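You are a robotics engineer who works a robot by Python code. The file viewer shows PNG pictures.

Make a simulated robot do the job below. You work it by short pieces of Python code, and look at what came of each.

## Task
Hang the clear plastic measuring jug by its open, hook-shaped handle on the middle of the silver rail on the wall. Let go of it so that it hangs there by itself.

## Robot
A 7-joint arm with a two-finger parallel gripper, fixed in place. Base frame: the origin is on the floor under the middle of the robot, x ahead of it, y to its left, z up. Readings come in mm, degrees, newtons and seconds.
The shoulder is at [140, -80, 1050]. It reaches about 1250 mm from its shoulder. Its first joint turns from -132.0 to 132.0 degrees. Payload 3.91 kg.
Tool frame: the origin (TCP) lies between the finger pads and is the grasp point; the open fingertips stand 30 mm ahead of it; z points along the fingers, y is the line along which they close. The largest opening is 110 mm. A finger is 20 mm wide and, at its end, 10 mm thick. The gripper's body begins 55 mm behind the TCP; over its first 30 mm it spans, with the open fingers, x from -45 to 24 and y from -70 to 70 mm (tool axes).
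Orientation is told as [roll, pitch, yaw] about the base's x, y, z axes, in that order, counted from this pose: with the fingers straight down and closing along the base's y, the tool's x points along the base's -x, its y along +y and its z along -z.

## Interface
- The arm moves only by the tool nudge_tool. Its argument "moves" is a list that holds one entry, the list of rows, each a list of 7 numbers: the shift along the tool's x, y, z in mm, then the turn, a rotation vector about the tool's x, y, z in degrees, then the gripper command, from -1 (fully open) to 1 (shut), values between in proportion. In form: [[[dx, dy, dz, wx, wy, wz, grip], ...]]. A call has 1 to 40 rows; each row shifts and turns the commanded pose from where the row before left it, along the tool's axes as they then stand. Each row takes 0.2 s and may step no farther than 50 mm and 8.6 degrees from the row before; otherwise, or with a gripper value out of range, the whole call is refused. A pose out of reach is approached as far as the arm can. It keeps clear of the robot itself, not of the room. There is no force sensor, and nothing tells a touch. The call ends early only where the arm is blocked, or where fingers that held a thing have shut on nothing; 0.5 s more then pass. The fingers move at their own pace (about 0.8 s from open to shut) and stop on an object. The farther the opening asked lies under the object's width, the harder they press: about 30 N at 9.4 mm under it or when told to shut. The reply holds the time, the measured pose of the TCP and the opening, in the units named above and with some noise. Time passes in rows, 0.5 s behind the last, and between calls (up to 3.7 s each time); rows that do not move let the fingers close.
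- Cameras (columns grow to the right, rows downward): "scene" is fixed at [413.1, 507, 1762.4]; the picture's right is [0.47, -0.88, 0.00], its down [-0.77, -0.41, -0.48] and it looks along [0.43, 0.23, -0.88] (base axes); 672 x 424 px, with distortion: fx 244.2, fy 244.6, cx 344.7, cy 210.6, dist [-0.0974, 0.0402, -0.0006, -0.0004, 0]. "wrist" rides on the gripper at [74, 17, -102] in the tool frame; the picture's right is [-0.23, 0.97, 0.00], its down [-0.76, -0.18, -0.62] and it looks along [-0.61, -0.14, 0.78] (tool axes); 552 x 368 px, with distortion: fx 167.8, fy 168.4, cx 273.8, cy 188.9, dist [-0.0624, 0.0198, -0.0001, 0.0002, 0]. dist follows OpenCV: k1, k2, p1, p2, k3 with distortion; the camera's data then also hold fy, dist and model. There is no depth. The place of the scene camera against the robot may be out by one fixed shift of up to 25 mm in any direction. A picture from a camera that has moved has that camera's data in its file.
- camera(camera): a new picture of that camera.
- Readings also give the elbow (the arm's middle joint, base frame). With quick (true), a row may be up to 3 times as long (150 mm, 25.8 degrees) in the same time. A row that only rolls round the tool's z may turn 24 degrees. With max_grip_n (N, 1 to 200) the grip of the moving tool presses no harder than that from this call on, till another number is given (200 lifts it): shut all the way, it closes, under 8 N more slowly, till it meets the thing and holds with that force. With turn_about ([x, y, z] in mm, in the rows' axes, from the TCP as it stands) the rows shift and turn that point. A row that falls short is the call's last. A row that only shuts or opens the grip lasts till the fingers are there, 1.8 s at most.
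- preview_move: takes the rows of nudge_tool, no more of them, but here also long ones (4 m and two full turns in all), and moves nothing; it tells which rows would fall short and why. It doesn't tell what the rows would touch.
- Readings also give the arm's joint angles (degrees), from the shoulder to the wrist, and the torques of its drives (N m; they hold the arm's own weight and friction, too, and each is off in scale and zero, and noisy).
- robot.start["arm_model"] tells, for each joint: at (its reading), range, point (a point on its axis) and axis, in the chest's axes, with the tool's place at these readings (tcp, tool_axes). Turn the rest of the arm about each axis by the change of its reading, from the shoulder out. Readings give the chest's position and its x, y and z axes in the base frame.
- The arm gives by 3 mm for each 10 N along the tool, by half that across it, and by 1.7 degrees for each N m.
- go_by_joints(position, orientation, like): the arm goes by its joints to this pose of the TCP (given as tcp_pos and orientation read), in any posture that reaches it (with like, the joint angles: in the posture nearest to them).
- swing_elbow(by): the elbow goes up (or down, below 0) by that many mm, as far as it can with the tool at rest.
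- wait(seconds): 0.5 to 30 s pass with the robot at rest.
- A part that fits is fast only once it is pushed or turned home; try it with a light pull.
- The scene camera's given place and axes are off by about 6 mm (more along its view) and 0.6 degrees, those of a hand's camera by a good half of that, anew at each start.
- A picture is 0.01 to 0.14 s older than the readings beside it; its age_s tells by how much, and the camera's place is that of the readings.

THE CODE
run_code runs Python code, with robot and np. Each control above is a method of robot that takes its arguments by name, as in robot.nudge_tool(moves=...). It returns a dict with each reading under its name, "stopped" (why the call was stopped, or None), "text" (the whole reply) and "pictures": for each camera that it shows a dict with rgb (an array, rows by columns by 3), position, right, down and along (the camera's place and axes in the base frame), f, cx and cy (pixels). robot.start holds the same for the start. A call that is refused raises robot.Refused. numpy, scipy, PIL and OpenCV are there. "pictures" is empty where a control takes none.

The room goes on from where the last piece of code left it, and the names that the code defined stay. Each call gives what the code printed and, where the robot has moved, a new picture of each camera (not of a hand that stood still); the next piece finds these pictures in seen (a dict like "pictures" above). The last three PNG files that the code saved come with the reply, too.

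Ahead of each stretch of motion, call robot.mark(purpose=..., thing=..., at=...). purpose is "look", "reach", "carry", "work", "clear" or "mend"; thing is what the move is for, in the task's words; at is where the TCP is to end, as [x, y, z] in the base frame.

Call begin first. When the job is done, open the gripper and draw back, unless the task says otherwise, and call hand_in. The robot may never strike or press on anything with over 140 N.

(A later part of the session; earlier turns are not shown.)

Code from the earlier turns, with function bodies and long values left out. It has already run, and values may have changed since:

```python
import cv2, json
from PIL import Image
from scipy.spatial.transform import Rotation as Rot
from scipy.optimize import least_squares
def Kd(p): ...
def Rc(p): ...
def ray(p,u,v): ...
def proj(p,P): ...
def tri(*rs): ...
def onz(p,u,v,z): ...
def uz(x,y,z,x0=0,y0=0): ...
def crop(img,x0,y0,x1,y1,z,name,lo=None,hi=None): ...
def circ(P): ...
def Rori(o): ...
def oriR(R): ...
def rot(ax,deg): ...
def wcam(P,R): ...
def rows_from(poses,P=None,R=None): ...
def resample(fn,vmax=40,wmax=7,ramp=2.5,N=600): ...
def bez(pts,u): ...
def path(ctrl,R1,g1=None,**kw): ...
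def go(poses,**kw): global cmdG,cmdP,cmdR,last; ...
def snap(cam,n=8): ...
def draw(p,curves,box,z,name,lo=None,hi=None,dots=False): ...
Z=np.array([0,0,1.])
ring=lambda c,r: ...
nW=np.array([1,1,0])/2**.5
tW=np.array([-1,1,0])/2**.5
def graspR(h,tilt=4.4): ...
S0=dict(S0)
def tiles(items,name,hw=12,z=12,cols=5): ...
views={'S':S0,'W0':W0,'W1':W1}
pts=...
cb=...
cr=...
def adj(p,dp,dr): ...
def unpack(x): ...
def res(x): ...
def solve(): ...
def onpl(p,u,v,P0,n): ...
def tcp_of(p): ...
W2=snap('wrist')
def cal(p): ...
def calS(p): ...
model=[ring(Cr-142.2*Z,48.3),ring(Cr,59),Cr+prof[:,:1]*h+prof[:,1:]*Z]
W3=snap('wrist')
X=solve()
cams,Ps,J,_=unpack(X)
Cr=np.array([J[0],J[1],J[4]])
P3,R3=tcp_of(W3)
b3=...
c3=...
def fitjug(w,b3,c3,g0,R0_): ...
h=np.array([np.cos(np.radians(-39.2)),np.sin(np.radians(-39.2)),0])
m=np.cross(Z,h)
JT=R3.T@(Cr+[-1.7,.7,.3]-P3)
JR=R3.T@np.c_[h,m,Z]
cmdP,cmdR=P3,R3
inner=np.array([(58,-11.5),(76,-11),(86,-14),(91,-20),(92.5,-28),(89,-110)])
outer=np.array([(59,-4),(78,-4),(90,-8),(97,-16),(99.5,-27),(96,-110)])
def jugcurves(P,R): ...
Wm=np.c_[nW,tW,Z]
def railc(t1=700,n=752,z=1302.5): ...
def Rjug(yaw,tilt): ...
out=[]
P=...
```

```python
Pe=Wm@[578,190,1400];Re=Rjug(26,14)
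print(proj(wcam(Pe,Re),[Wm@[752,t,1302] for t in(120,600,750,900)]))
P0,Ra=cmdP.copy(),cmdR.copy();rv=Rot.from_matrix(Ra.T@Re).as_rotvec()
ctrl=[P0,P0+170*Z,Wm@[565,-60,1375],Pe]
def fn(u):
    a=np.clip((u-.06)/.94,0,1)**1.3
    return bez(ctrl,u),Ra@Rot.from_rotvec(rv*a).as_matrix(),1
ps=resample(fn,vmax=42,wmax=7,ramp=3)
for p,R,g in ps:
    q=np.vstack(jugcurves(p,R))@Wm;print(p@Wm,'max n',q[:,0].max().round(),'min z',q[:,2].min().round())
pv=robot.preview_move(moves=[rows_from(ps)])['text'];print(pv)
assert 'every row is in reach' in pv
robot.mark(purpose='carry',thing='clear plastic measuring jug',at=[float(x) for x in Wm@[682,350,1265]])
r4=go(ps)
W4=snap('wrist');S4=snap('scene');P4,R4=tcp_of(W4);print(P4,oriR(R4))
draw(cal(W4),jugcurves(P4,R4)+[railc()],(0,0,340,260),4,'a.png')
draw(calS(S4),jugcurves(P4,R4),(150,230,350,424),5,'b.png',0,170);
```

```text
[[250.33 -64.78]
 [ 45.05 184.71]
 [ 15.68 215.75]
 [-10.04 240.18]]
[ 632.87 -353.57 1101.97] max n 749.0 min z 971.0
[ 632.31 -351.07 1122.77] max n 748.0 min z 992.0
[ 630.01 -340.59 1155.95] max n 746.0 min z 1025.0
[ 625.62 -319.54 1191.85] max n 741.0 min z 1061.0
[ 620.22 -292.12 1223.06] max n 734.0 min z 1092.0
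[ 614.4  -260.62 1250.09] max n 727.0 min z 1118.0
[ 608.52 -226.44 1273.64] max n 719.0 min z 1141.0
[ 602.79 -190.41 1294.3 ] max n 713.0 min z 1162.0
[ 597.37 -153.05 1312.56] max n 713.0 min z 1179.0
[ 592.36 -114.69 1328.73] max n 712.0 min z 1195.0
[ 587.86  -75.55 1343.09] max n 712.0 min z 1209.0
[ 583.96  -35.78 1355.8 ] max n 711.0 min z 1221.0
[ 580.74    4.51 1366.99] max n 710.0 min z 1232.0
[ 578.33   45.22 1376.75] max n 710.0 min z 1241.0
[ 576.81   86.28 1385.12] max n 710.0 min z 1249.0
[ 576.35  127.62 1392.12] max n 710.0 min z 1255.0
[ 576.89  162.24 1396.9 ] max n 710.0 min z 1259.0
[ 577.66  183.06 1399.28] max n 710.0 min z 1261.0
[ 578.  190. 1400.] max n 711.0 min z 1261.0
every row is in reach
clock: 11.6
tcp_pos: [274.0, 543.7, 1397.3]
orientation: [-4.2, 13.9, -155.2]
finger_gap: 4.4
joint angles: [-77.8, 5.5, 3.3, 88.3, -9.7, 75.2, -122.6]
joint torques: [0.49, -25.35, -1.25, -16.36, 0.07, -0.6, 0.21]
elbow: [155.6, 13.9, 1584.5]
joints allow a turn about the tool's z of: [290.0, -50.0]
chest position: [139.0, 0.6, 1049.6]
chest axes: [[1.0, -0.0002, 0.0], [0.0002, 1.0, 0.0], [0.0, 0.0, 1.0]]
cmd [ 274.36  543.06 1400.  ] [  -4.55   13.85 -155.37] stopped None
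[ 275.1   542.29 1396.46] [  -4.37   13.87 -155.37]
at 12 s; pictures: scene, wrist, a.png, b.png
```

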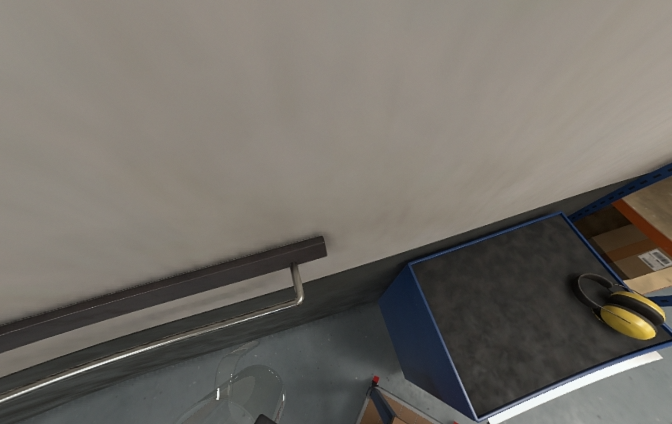

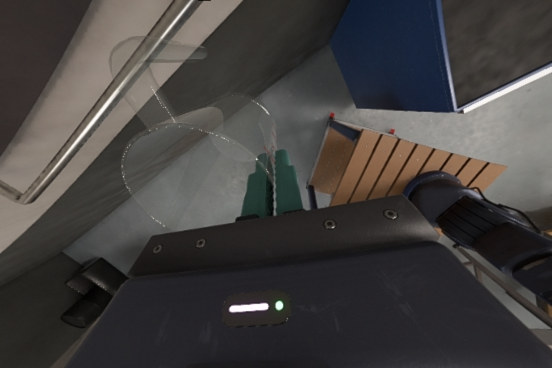

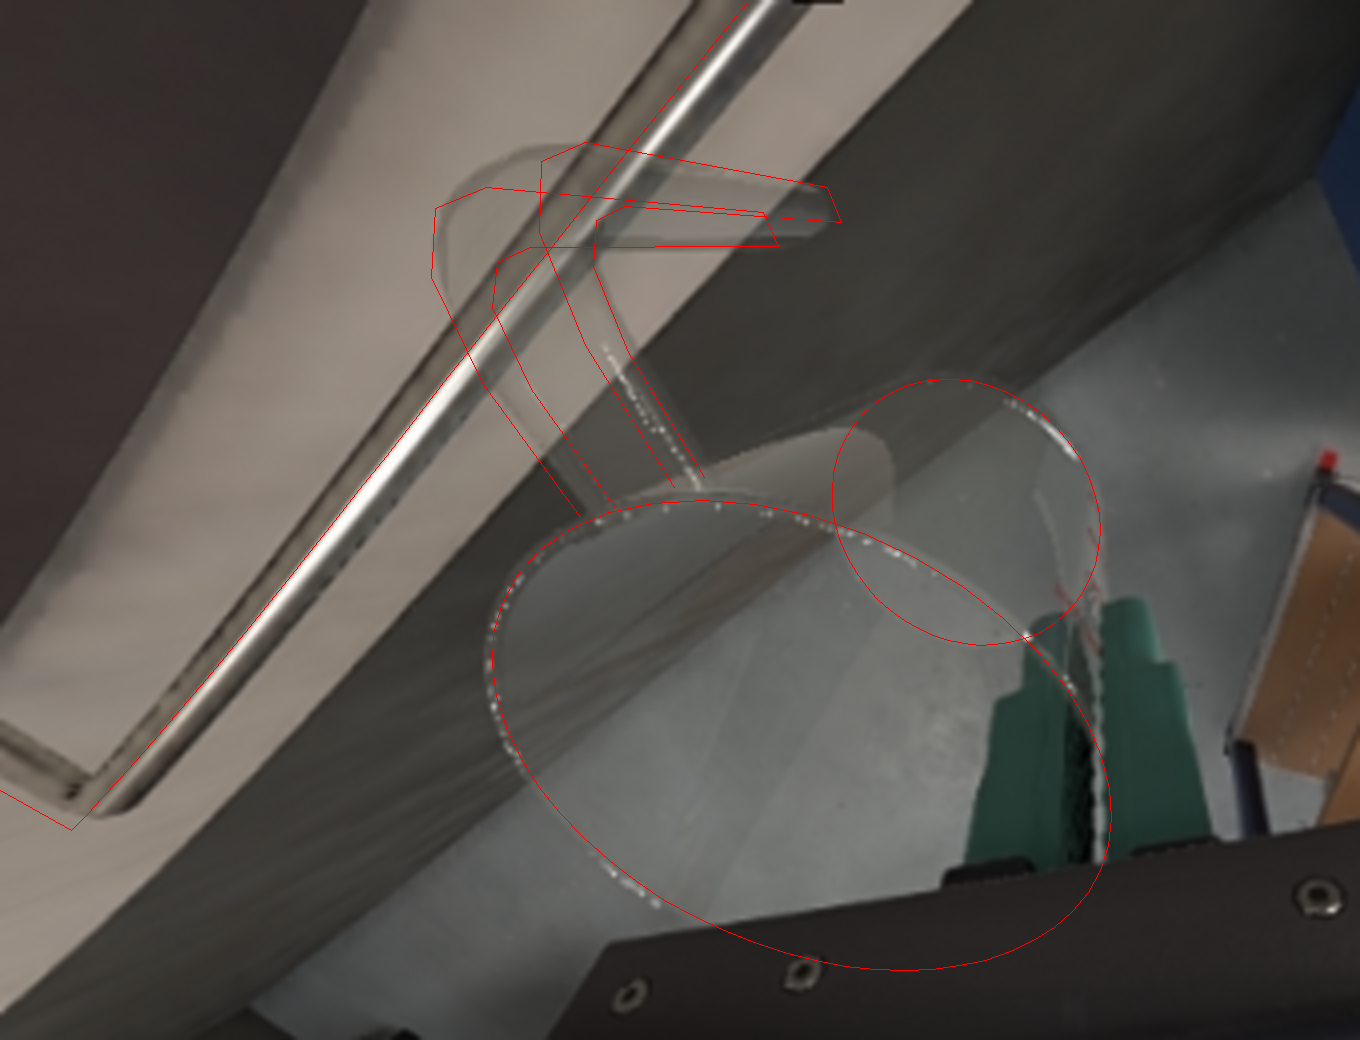

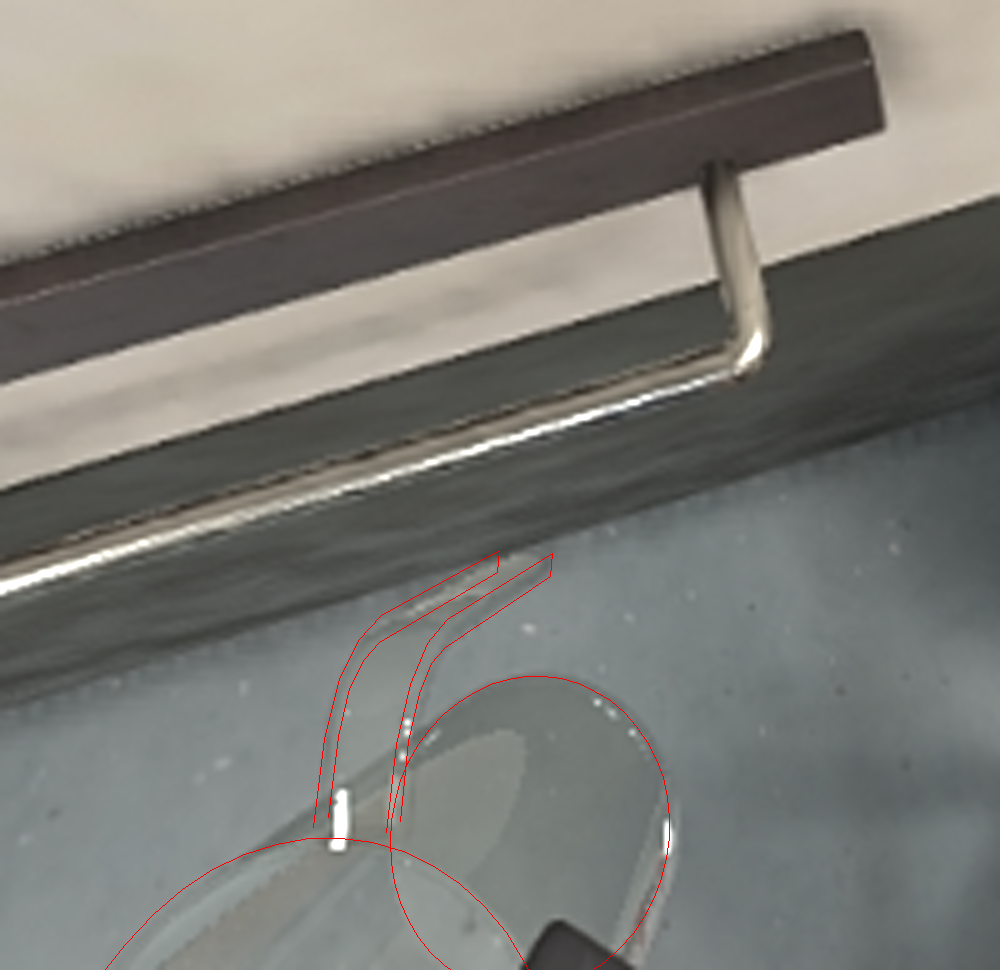

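```python
from scipy.ndimage import map_coordinates, gaussian_filter1d
def strip(p,n,z,t0,t1,sl=0,half=16,N=200):
    # rectify: rows = offset across the rail as seen, cols = t
    o=p['position']@Wm;d=np.array([n-o[0],z-o[2]]);d/=np.linalg.norm(d);e=np.array([-d[1],d[0]])
    ts=np.linspace(t0,t1,N);ss=np.arange(-half,half+.01,.2)
    G=np.array([[[n+sl*(t-400)+e[0]*a,t,z+e[1]*a] for t in ts] for a in ss])
    uv=proj(p,G.reshape(-1,3)@Wm.T)
    im=np.stack([map_coordinates(p['rgb'][...,k],[uv[:,1],uv[:,0]],order=3) for k in range(3)],-1).reshape(len(ss),N,3)
    return im,ss,ts,uv.reshape(len(ss),N,2)
out=[]
for p,t0,t1 in[(cams['S'],140,560),(cams['W0'],225,395),(cal(W4),200,640)]:
    im,ss,ts,uv=strip(p,752,1302.5,t0,t1)
    c=cv2.resize(np.clip(im*1.5,0,255).astype(np.uint8),None,fx=6,fy=2)
    for a in range(-15,16,5):
        for x in range(0,1200,200): cv2.line(c,(x,int((a+16)*10)+1),(x+12,int((a+16)*10)+1),(255,0,0) if a else (0,255,0),1)
    out.append(c)
Image.fromarray(np.vstack(out)).save('a.png')
tiles([(W4,456,110),(W4,332,114),(W4,23,199),(S0,322,236),(S0,326,255)],'b.png')
```

```text
at 12 s; pictures: a.png, b.png
```

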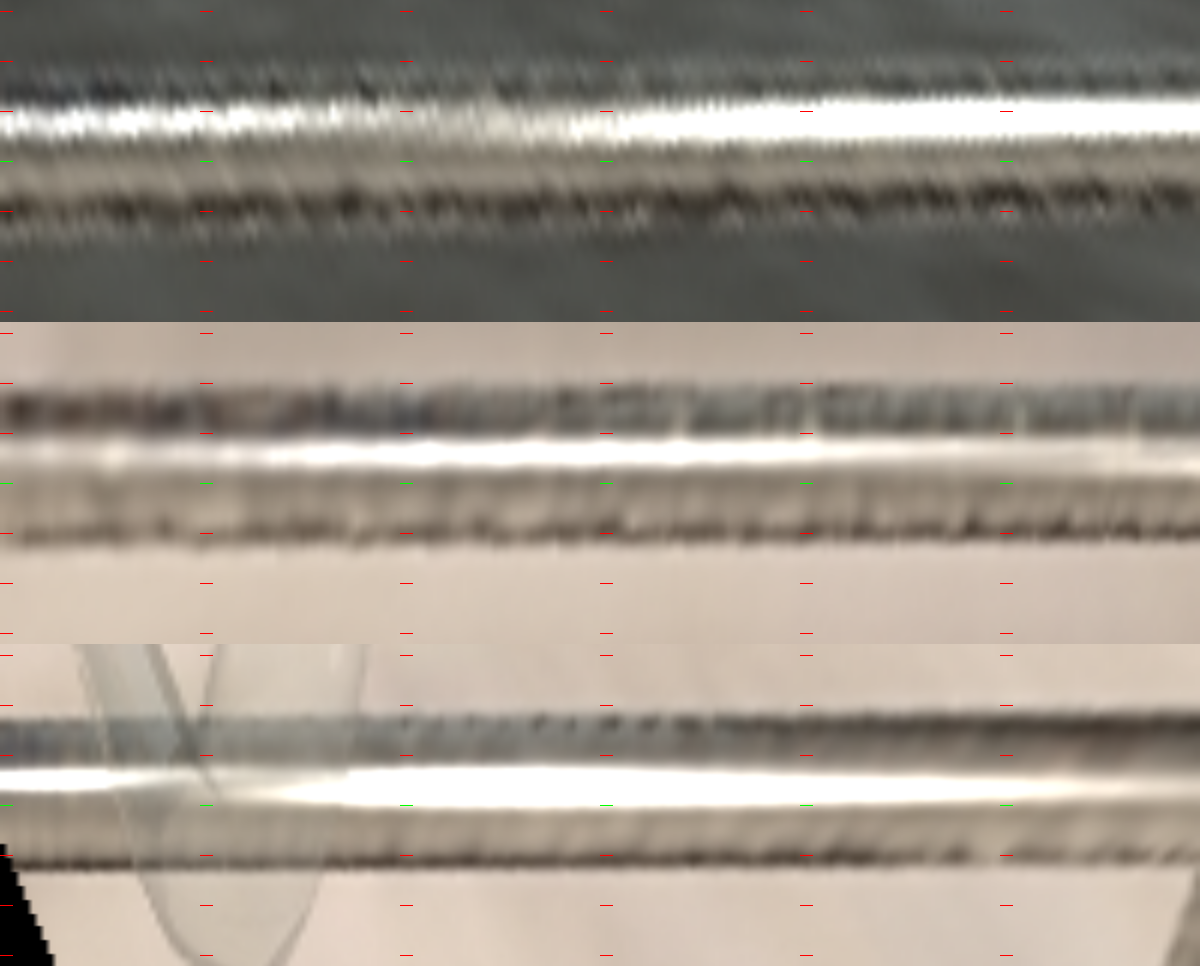

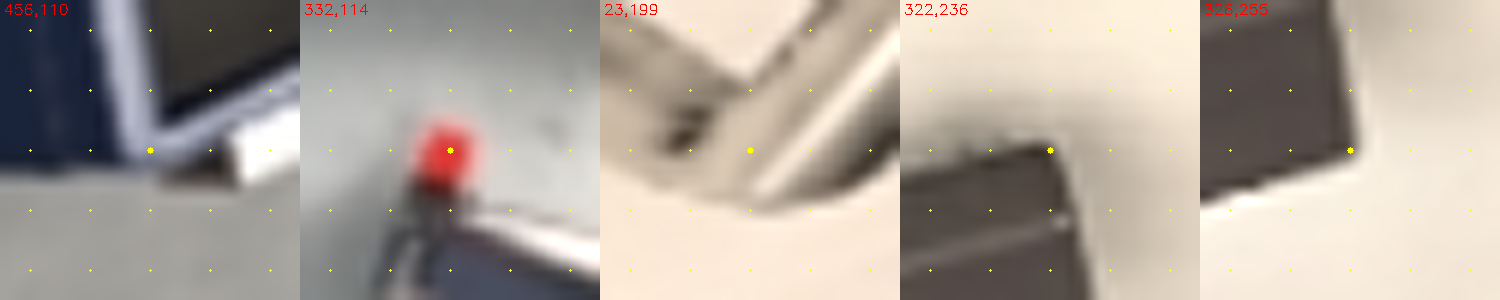

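```python
w4=cal(W4);Sx=cams['S']
print('far',onz(w4,23,200,1302)@Wm,'near',Ps['rc']@Wm,onz(Sx,300.3,300.8,1302)@Wm)
print(proj(w4,Ps['tf']),proj(w4,Ps['red']))
def line2(obs):
    A=[];b=[]
    for p,q in obs:
        o,d=ray(p,*q);o=(o@Wm)[[0,2]];d=(d@Wm)[[0,2]];e=np.array([-d[1],d[0]]);e/=np.linalg.norm(e);A.append(e);b.append(e@o)
    x=np.linalg.lstsq(np.array(A),np.array(b),rcond=None)[0];return x,np.array(A)@x-b
bb=line2([(Sx,(326.5,255.5)),(Sx,uz(0,385,5,150,230)),(w4,uz(368,2,4)),(w4,uz(2,622,4)),(cams['W0'],uz(1378,122,2.5))]);print('board bottom',bb)
tp=onpl(Sx,323,242,bb[0][0]*nW,nW)@Wm;print('top',tp,'wall',onz(Sx,322.3,235.5,tp[2])@Wm)
print('dado',line2([(Sx,uz(0,492,5,150,230)),(Sx,uz(998,197,5,150,230)),(w4,uz(970,3,4)),(w4,uz(3,1012,4)),(cams['W1'],uz(2,42,2.5)),(cams['W1'],uz(490,570,2.5))]))
import matplotlib;matplotlib.use('Agg')
```

```text
far [ 753.52  668.8  1302.  ] near [ 753.06  121.58 1302.52] [ 751.54  120.38 1302.  ]
[[457.93 110.77]] [[332.96 114.78]]
board bottom (array([ 826.44, 1282.17]), array([-1.28,  1.26, -0.01,  0.05, -0.02]))
top [ 826.44   52.89 1362.26] wall [ 838.82   50.92 1362.26]
dado (array([ 843.4 , 1055.23]), array([ 1.46, -1.43, -2.6 ,  2.49,  0.23, -0.14]))
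Traceback (most recent call last):
  File "code16", line 13, in <module>
    import matplotlib;matplotlib.use('Agg')
    ^^^^^^^^^^^^^^^^^
ModuleNotFoundError: No module named 'matplotlib'
at 12 s; pictures: none, as the robot has not moved
```

```python
RM=Wm@[751,393,1302.]
def pose_rail(hz,tilt,yaw=45.1):
    R=Rjug(yaw,tilt);return RM-R@(JT+JR@[hz[0],0,hz[1]]),R
def dens(q,n=20): return np.vstack([np.linspace(a,b,n) for a,b in zip(q,q[1:])])
hp=dens(np.r_[inner,outer[::-1]]);th2=np.linspace(0,2*np.pi,120)
cloud=np.vstack([np.c_[(60+z*11/141)*np.cos(th2),(60+z*11/141)*np.sin(th2),0*th2+z] for z in np.linspace(0,-141,60)]+[np.c_[hp[:,0],0*hp[:,0]+y,hp[:,1]] for y in(-10,0,10)])
def clear(P,R):
    q=(P+(JT+cloud@JR.T)@R.T)@Wm;r=RM@Wm
    return [round(float(x),1) for x in(np.hypot(q[:,0]-r[0],q[:,2]-r[2]).min()-8,np.hypot(np.maximum(824-q[:,0],0),np.maximum(np.abs(q[:,2]-1322)-40,0)).min(),839-q[:,0].max())]
def rail_in_jug(P,R): return JR.T@(R.T@(RM-P)-JT)
cmdP,cmdR=P4,R4
Pe,Re=pose_rail((70,-126),35)
ps=path([Wm@[582,290,1392],Pe-22*Re[:,2]-8*nW,Pe],Re,vmax=28,wmax=5,ramp=3)
for p,R,g in ps: print(p@Wm,clear(p,R))
fut=[(*pose_rail((76,-29),48),1),(*pose_rail((82,-23),53),1)];fut.append((fut[-1][0]-120*fut[-1][1][:,2],fut[-1][1],-1))
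print([clear(p,R) for p,R,g in fut])
pv=robot.preview_move(moves=[rows_from(ps+fut)])['text'];print(pv)
assert 'every row is in reach' in pv and min(min(clear(p,R)) for p,R,g in ps)>8
robot.mark(purpose='carry',thing='clear plastic measuring jug',at=[float(x) for x in fut[1][0]])
r5=go(ps)
W5=snap('wrist');S5=snap('scene');P5,R5=tcp_of(W5);print(P5,oriR(R5),rail_in_jug(P5,R5))
draw(cal(W5),jugcurves(P5,R5)+[railc(666,751,1302)[10:]],(0,0,400,240),3.4,'a.png')
draw(calS(S5),jugcurves(P5,R5)+[railc(600,751,1302)[:-1]],(20,270,240,424),6,'b.png',0,170);
```

```text
[ 578.18  193.51 1396.24] [36.5, 112.6, 127.6]
[ 578.97  207.25 1395.48] [35.7, 111.0, 126.0]
[ 581.02  230.06 1393.73] [34.1, 107.6, 122.6]
[ 584.95  257.15 1390.63] [31.3, 102.2, 117.2]
[ 591.01  283.63 1386.03] [27.8, 95.0, 110.0]
[ 599.95  308.16 1379.27] [23.9, 85.4, 100.4]
[ 610.48  325.2  1371.13] [19.3, 75.1, 90.1]
[ 619.63  333.02 1363.75] [17.0, 66.9, 81.9]
[ 625.09  335.06 1359.14] [13.2, 62.3, 77.3]
[ 626.89  335.31 1357.58] [11.8, 60.9, 75.9]
[[8.4, 13.4, 14.4], [0.8, 13.2, 10.1], [24.9, 90.6, 105.6]]
every row is in reach
clock: 14.0
tcp_pos: [201.5, 681.5, 1358.1]
orientation: [-5.2, 34.6, -136.6]
finger_gap: 4.4
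joint angles: [-83.8, 13.5, 8.7, 86.2, -28.8, 55.3, -122.0]
joint torques: [0.84, -31.39, -0.71, -17.05, -0.41, -0.79, 0.24]
elbow: [153.6, 88.7, 1566.6]
joints allow a turn about the tool's z of: [310.0, -50.0]
chest position: [139.0, 0.6, 1049.6]
chest axes: [[1.0, -0.0002, 0.0], [0.0002, 1.0, -0.0001], [0.0, 0.0001, 1.0]]
cmd [ 206.18  680.37 1357.58] [  -5.15   34.85 -136.53] stopped None
[ 201.95  680.36 1359.13] [  -5.27   34.67 -136.58] [  71.89   -3.14 -128.86]
at 14 s; pictures: scene, wrist, a.png, b.png
```

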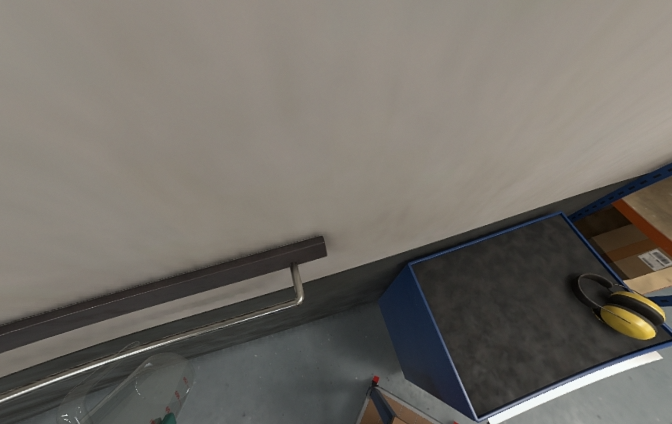

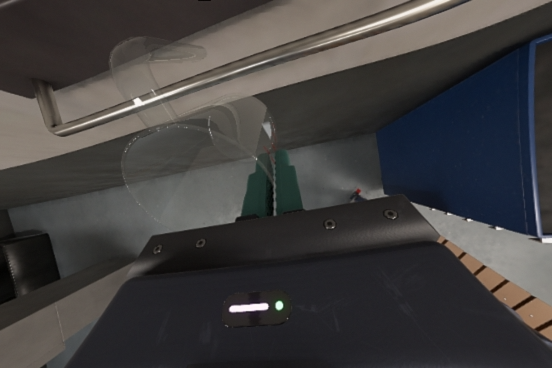

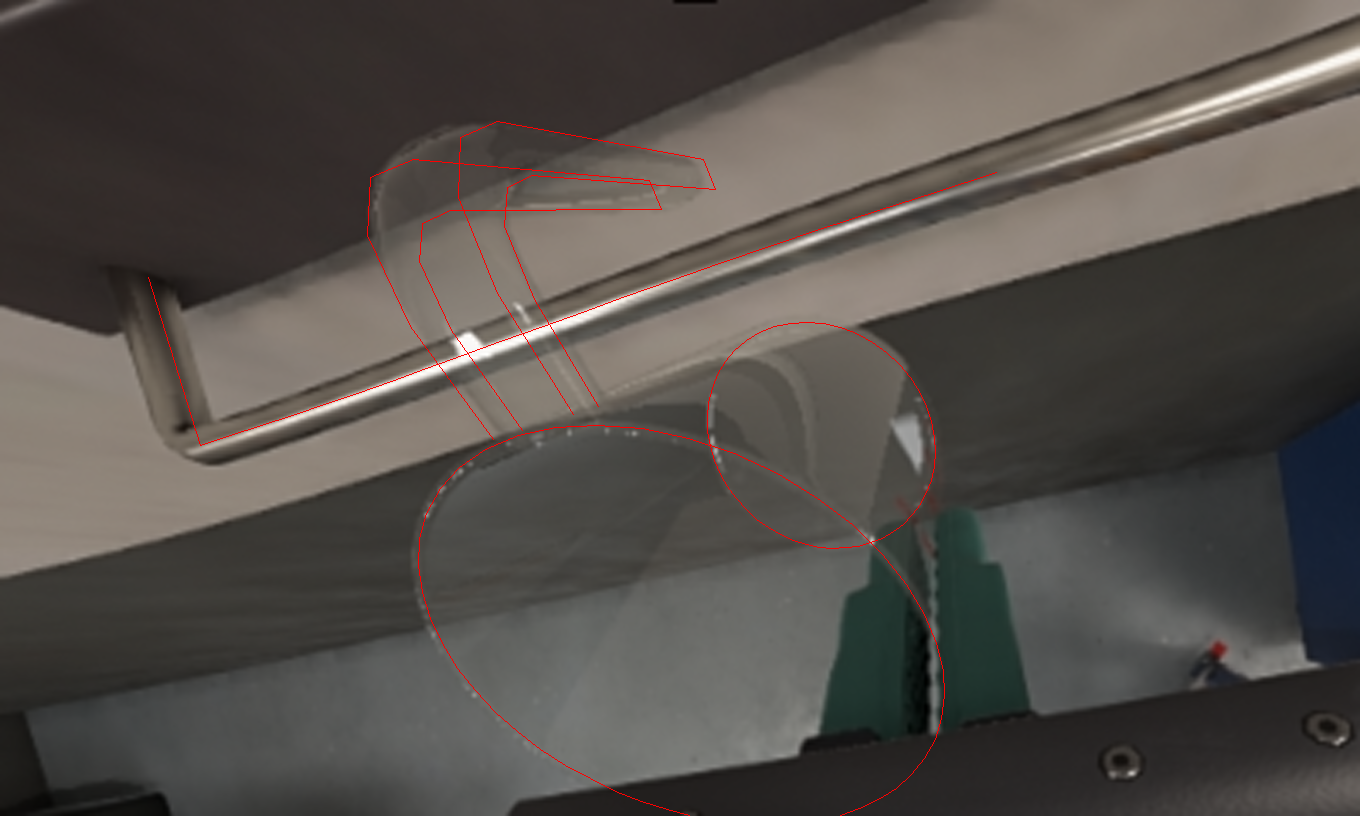

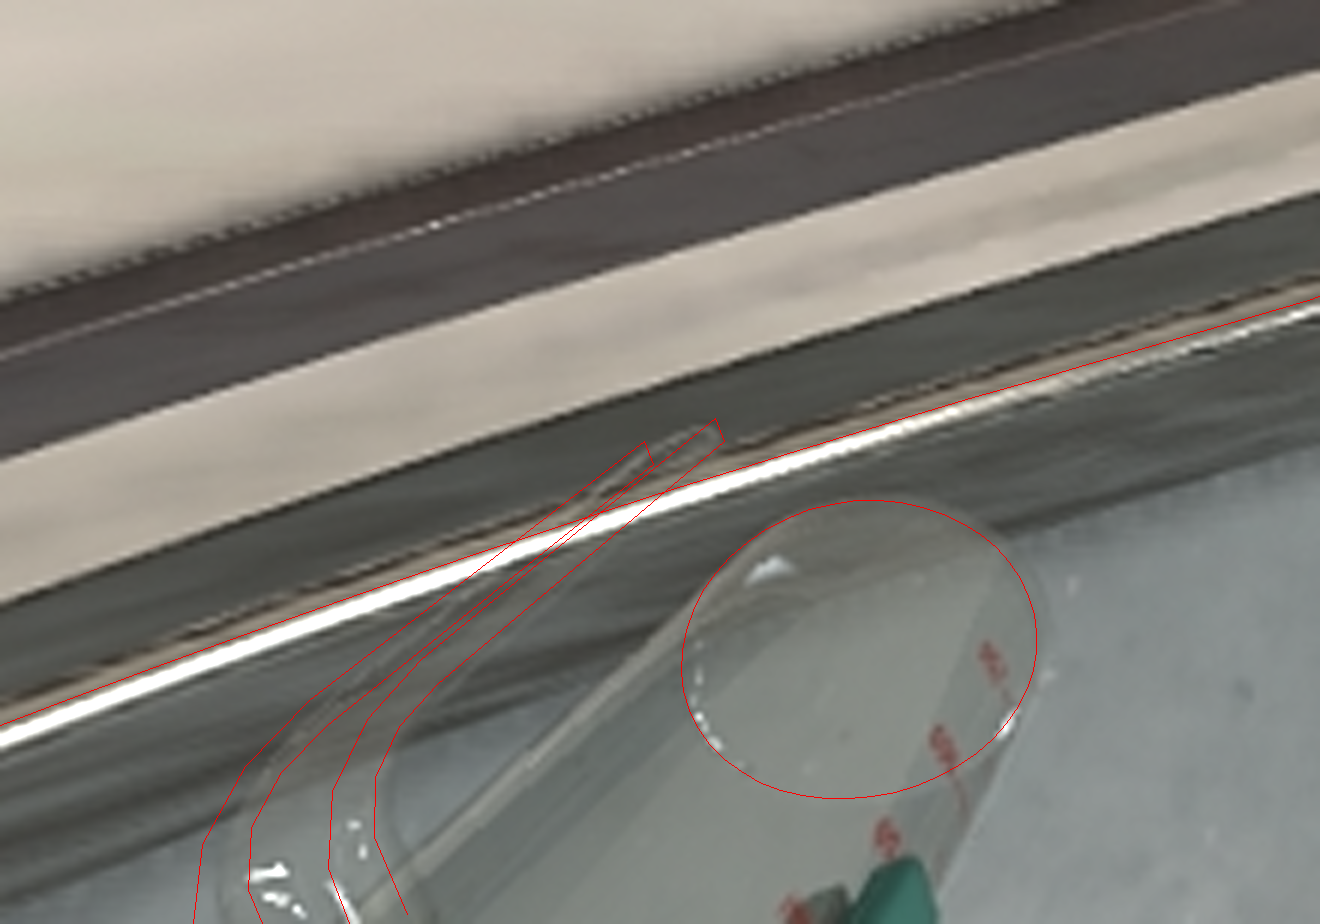

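```python
print(onz(cal(W5),*uz(188,447,3.4),1302)@Wm)
RM=Wm@[751,395,1302.]
cmdP,cmdR=P5,R5
q0=rail_in_jug(P5,R5);_,Re=pose_rail((76,-32),49);rv=Rot.from_matrix(R5.T@Re).as_rotvec()
def fn(u):
    R=R5@Rot.from_rotvec(rv*u**1.3).as_matrix();q=bez([q0,(70.5,0,-90),(76,0,-32)],u)
    return RM-R@(JT+JR@q),R,1
ps=resample(fn,vmax=14,wmax=3,ramp=2.5)
for p,R,g in ps: print(p@Wm,clear(p,R))
r6=go(ps)
W6=snap('wrist');S6=snap('scene');P6,R6=tcp_of(W6);print(P6,oriR(R6),rail_in_jug(P6,R6),clear(P6,R6))
rl=np.array([RM+t*tW for t in np.linspace(-120,272,30)])
draw(cal(W6),jugcurves(P6,R6)+[rl],(0,0,400,240),3.4,'a.png')
draw(calS(S6),jugcurves(P6,R6)+[rl[:-6]],(40,260,260,424),6,'b.png',0,170);
```

```text
[ 751.5   673.28 1302.  ]
[ 625.23  338.22 1356.77] [13.6, 62.5, 77.5]
[ 628.81  338.06 1349.46] [11.7, 58.6, 73.6]
[ 634.55  337.86 1337.16] [9.5, 52.2, 67.2]
[ 640.5   337.7  1324.95] [9.7, 45.7, 60.7]
[ 646.82  337.59 1312.95] [9.9, 38.9, 53.9]
[ 653.62  337.5  1301.19] [9.7, 31.7, 46.7]
[ 660.92  337.45 1289.75] [9.6, 24.2, 39.2]
[ 668.75  337.41 1278.66] [9.2, 17.0, 31.3]
[ 677.09  337.4  1267.95] [8.8, 13.7, 22.9]
[ 682.34  337.4  1261.73] [8.5, 12.7, 17.8]
[ 684.14  337.41 1259.69] [8.3, 12.5, 16.0]
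clock: 16.6
tcp_pos: [246.7, 724.4, 1258.0]
orientation: [-5.3, 49.0, -136.4]
finger_gap: 4.4
joint angles: [-89.6, 17.9, -0.3, 95.5, -52.3, 36.7, -101.6]
joint torques: [0.18, -35.41, -1.72, -16.49, -0.63, -0.58, 0.25]
elbow: [141.6, 131.3, 1551.4]
joints allow a turn about the tool's z of: [300.0, -70.0]
chest position: [139.0, 0.7, 1049.6]
chest axes: [[1.0, -0.0002, 0.0], [0.0002, 1.0, -0.0001], [0.0, 0.0001, 1.0]]
cmd [ 245.18  722.34 1259.69] [  -5.74   48.84 -136.93] stopped None
[ 247.99  723.71 1258.62] [  -5.41   48.9  -136.49] [ 75.14   0.65 -29.14] [9.2, 11.3, 13.2]
at 17 s; pictures: scene, wrist, a.png, b.png
```

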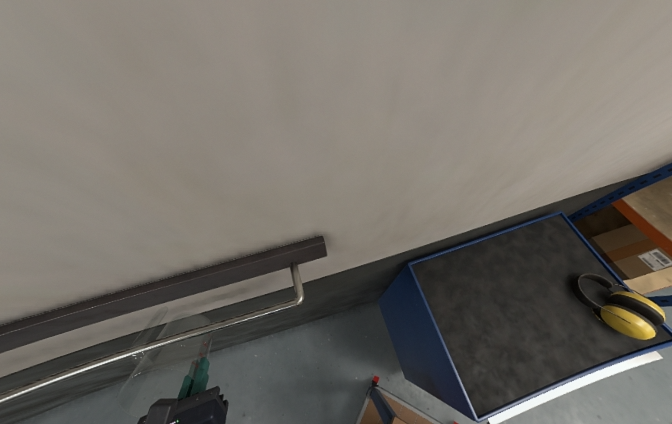

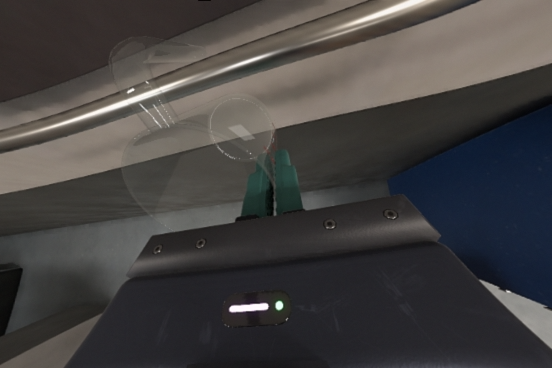

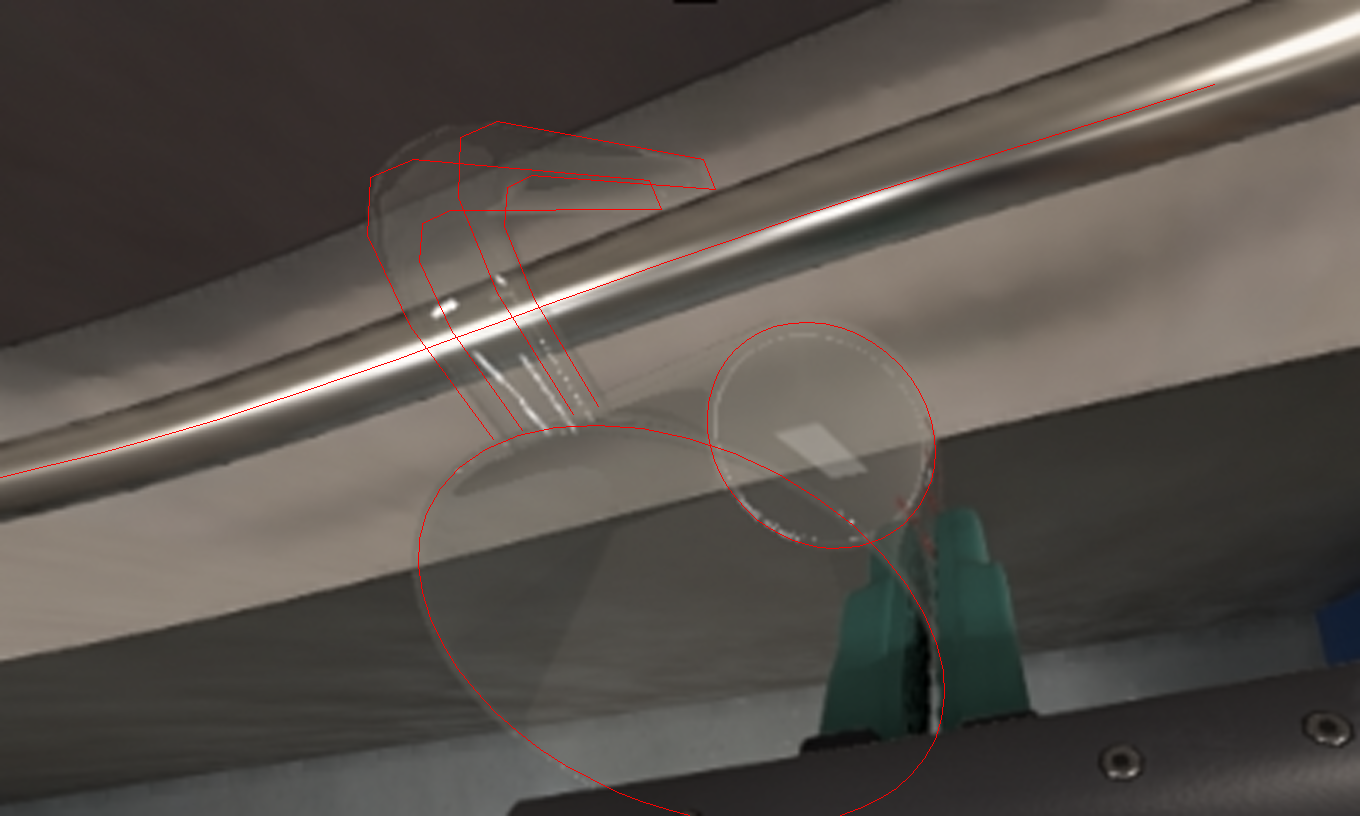

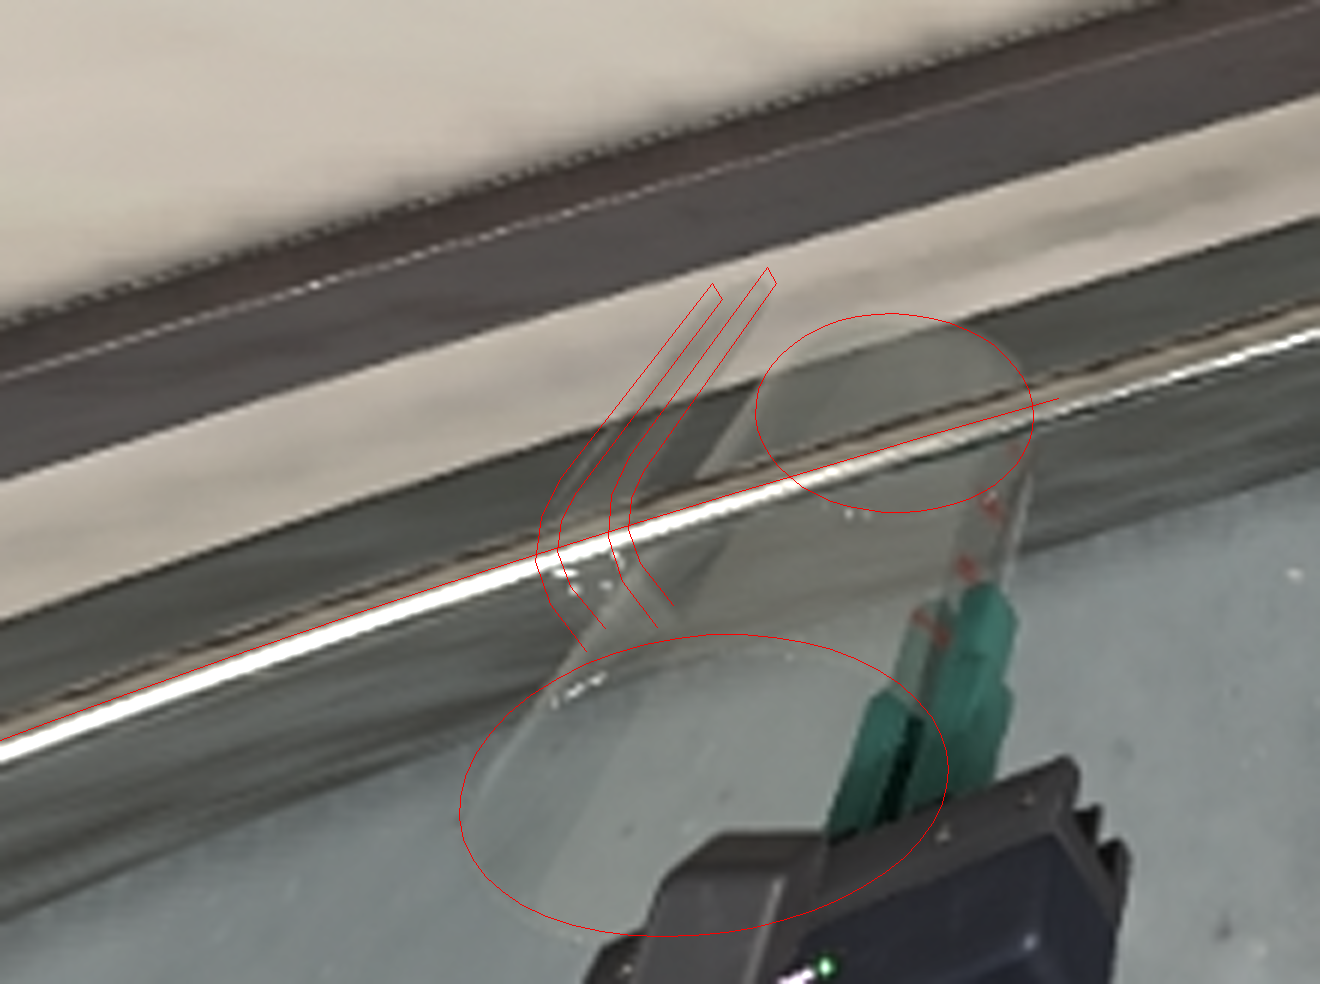

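```python
cmdP,cmdR=P6,R6
Pe,Re=pose_rail((83.3,-23),53)
print(Pe-P6,clear(Pe,Re))
ps=path([Pe],Re,vmax=5,wmax=1.6,ramp=1.5)
r7=go(ps)
W7=snap('wrist');S7=snap('scene');P7,R7=tcp_of(W7);print(P7,oriR(R7),rail_in_jug(P7,R7),clear(P7,R7))
draw(cal(W7),jugcurves(P7,R7)+[rl],(0,0,400,240),3.4,'a.png')
Image.fromarray(np.hstack([crop(W['rgb'],95,20,225,150,5.5,None,20,180) for W in(W6,W7)])).save('b.png')
crop(S7['rgb'],80,280,240,424,7,'c.png',20,170);
```

```text
[  1.36   2.82 -14.75] [-0.2, 14.5, 10.9]
clock: 17.9
tcp_pos: [248.1, 725.8, 1244.4]
orientation: [-6.1, 52.5, -137.1]
finger_gap: 4.4
joint angles: [-92.3, 18.4, -3.2, 97.8, -60.7, 34.0, -92.8]
joint torques: [0.54, -33.97, -1.87, -15.81, -0.7, -0.5, 0.36]
elbow: [137.1, 130.8, 1547.3]
joints allow a turn about the tool's z of: [290.0, -80.0]
chest position: [139.0, 0.6, 1049.6]
chest axes: [[1.0, -0.0002, 0.0], [0.0002, 1.0, -0.0001], [0.0, 0.0001, 1.0]]
cmd [ 249.35  726.52 1243.87] [  -5.98   52.84 -137.11] stopped None
[ 248.86  725.78 1243.99] [  -6.29   52.68 -137.29] [ 83.65   0.3  -23.73] [-0.1, 15.1, 11.7]
at 18 s; pictures: scene, wrist, a.png, b.png, c.png
```

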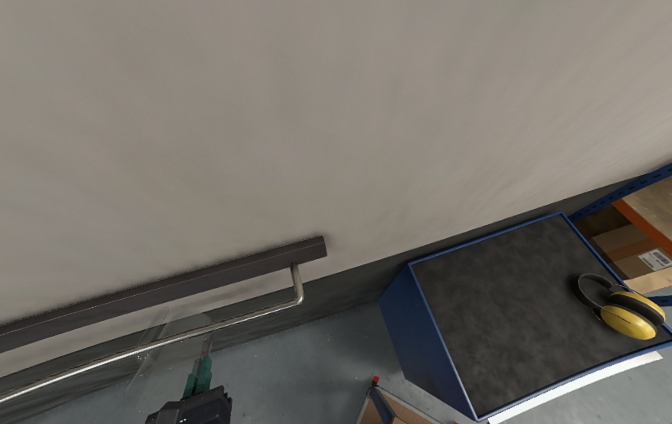

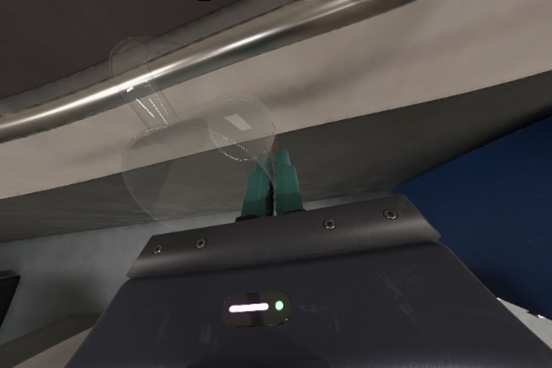

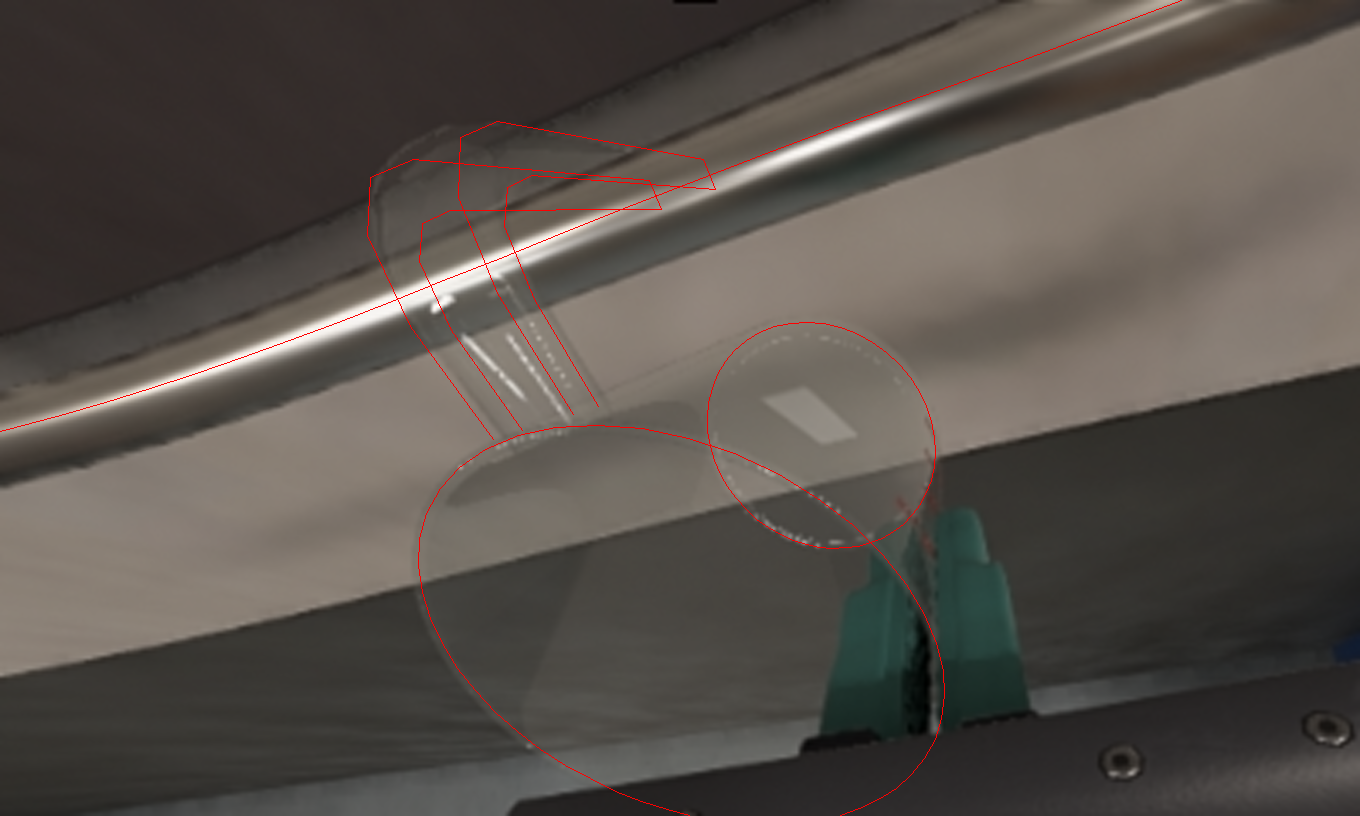

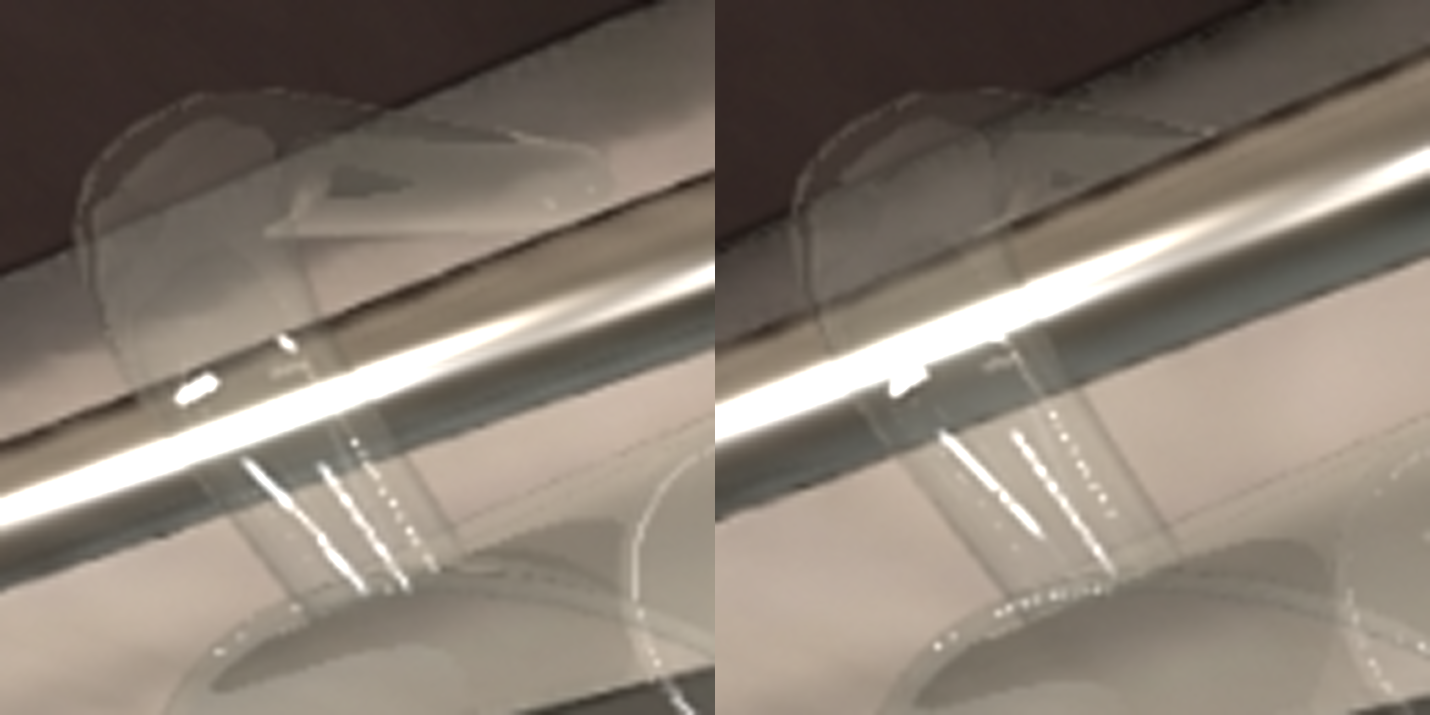

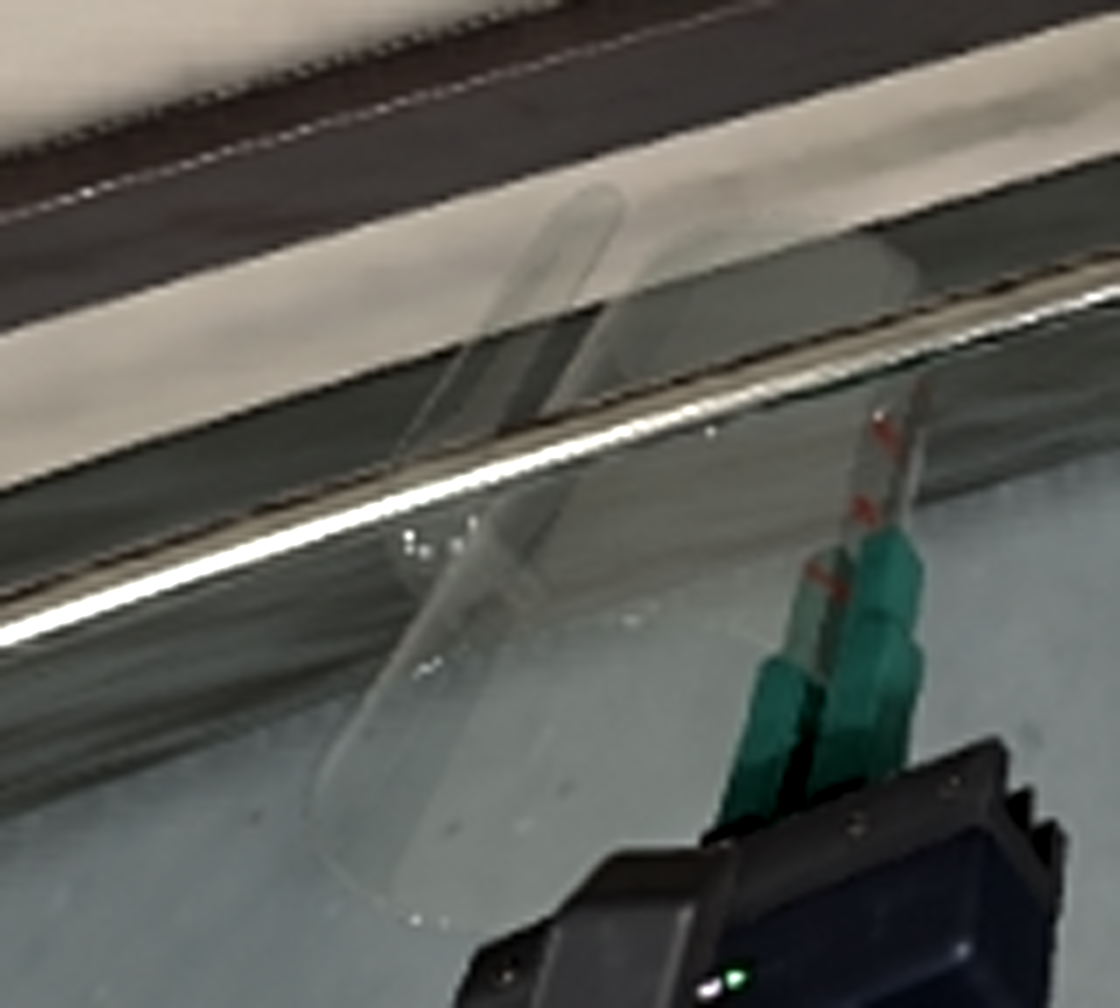

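```python
cmdP,cmdR=P7,R7
Pb=P7-170*R7[:,2]
robot.mark(purpose='clear',thing='clear plastic measuring jug',at=[float(x) for x in Pb])
r8=go([(cmdP,cmdR,0.7),(cmdP,cmdR,0.15)])
W8=snap('wrist',4);S8=snap('scene',4)
draw(cal(W8),jugcurves(P7,R7),(0,0,400,240),3.4,'a.png')
crop(S8['rgb'],80,280,240,424,7,'c.png',20,170);
```

```text
clock: 19.3
tcp_pos: [248.3, 726.0, 1244.7]
orientation: [-6.2, 52.7, -137.2]
finger_gap: 46.5
joint angles: [-92.2, 18.4, -3.2, 97.8, -60.7, 34.0, -92.8]
joint torques: [0.7, -33.35, -2.1, -15.04, -0.5, -0.29, 0.25]
elbow: [137.1, 130.8, 1547.3]
joints allow a turn about the tool's z of: [290.0, -80.0]
chest position: [139.0, 0.6, 1049.6]
chest axes: [[1.0, -0.0002, 0.0], [0.0002, 1.0, 0.0], [0.0, 0.0, 1.0]]
cmd [ 248.86  725.78 1243.99] [  -6.29   52.68 -137.29] stopped None
at 19 s; pictures: scene, wrist, a.png, c.png
```

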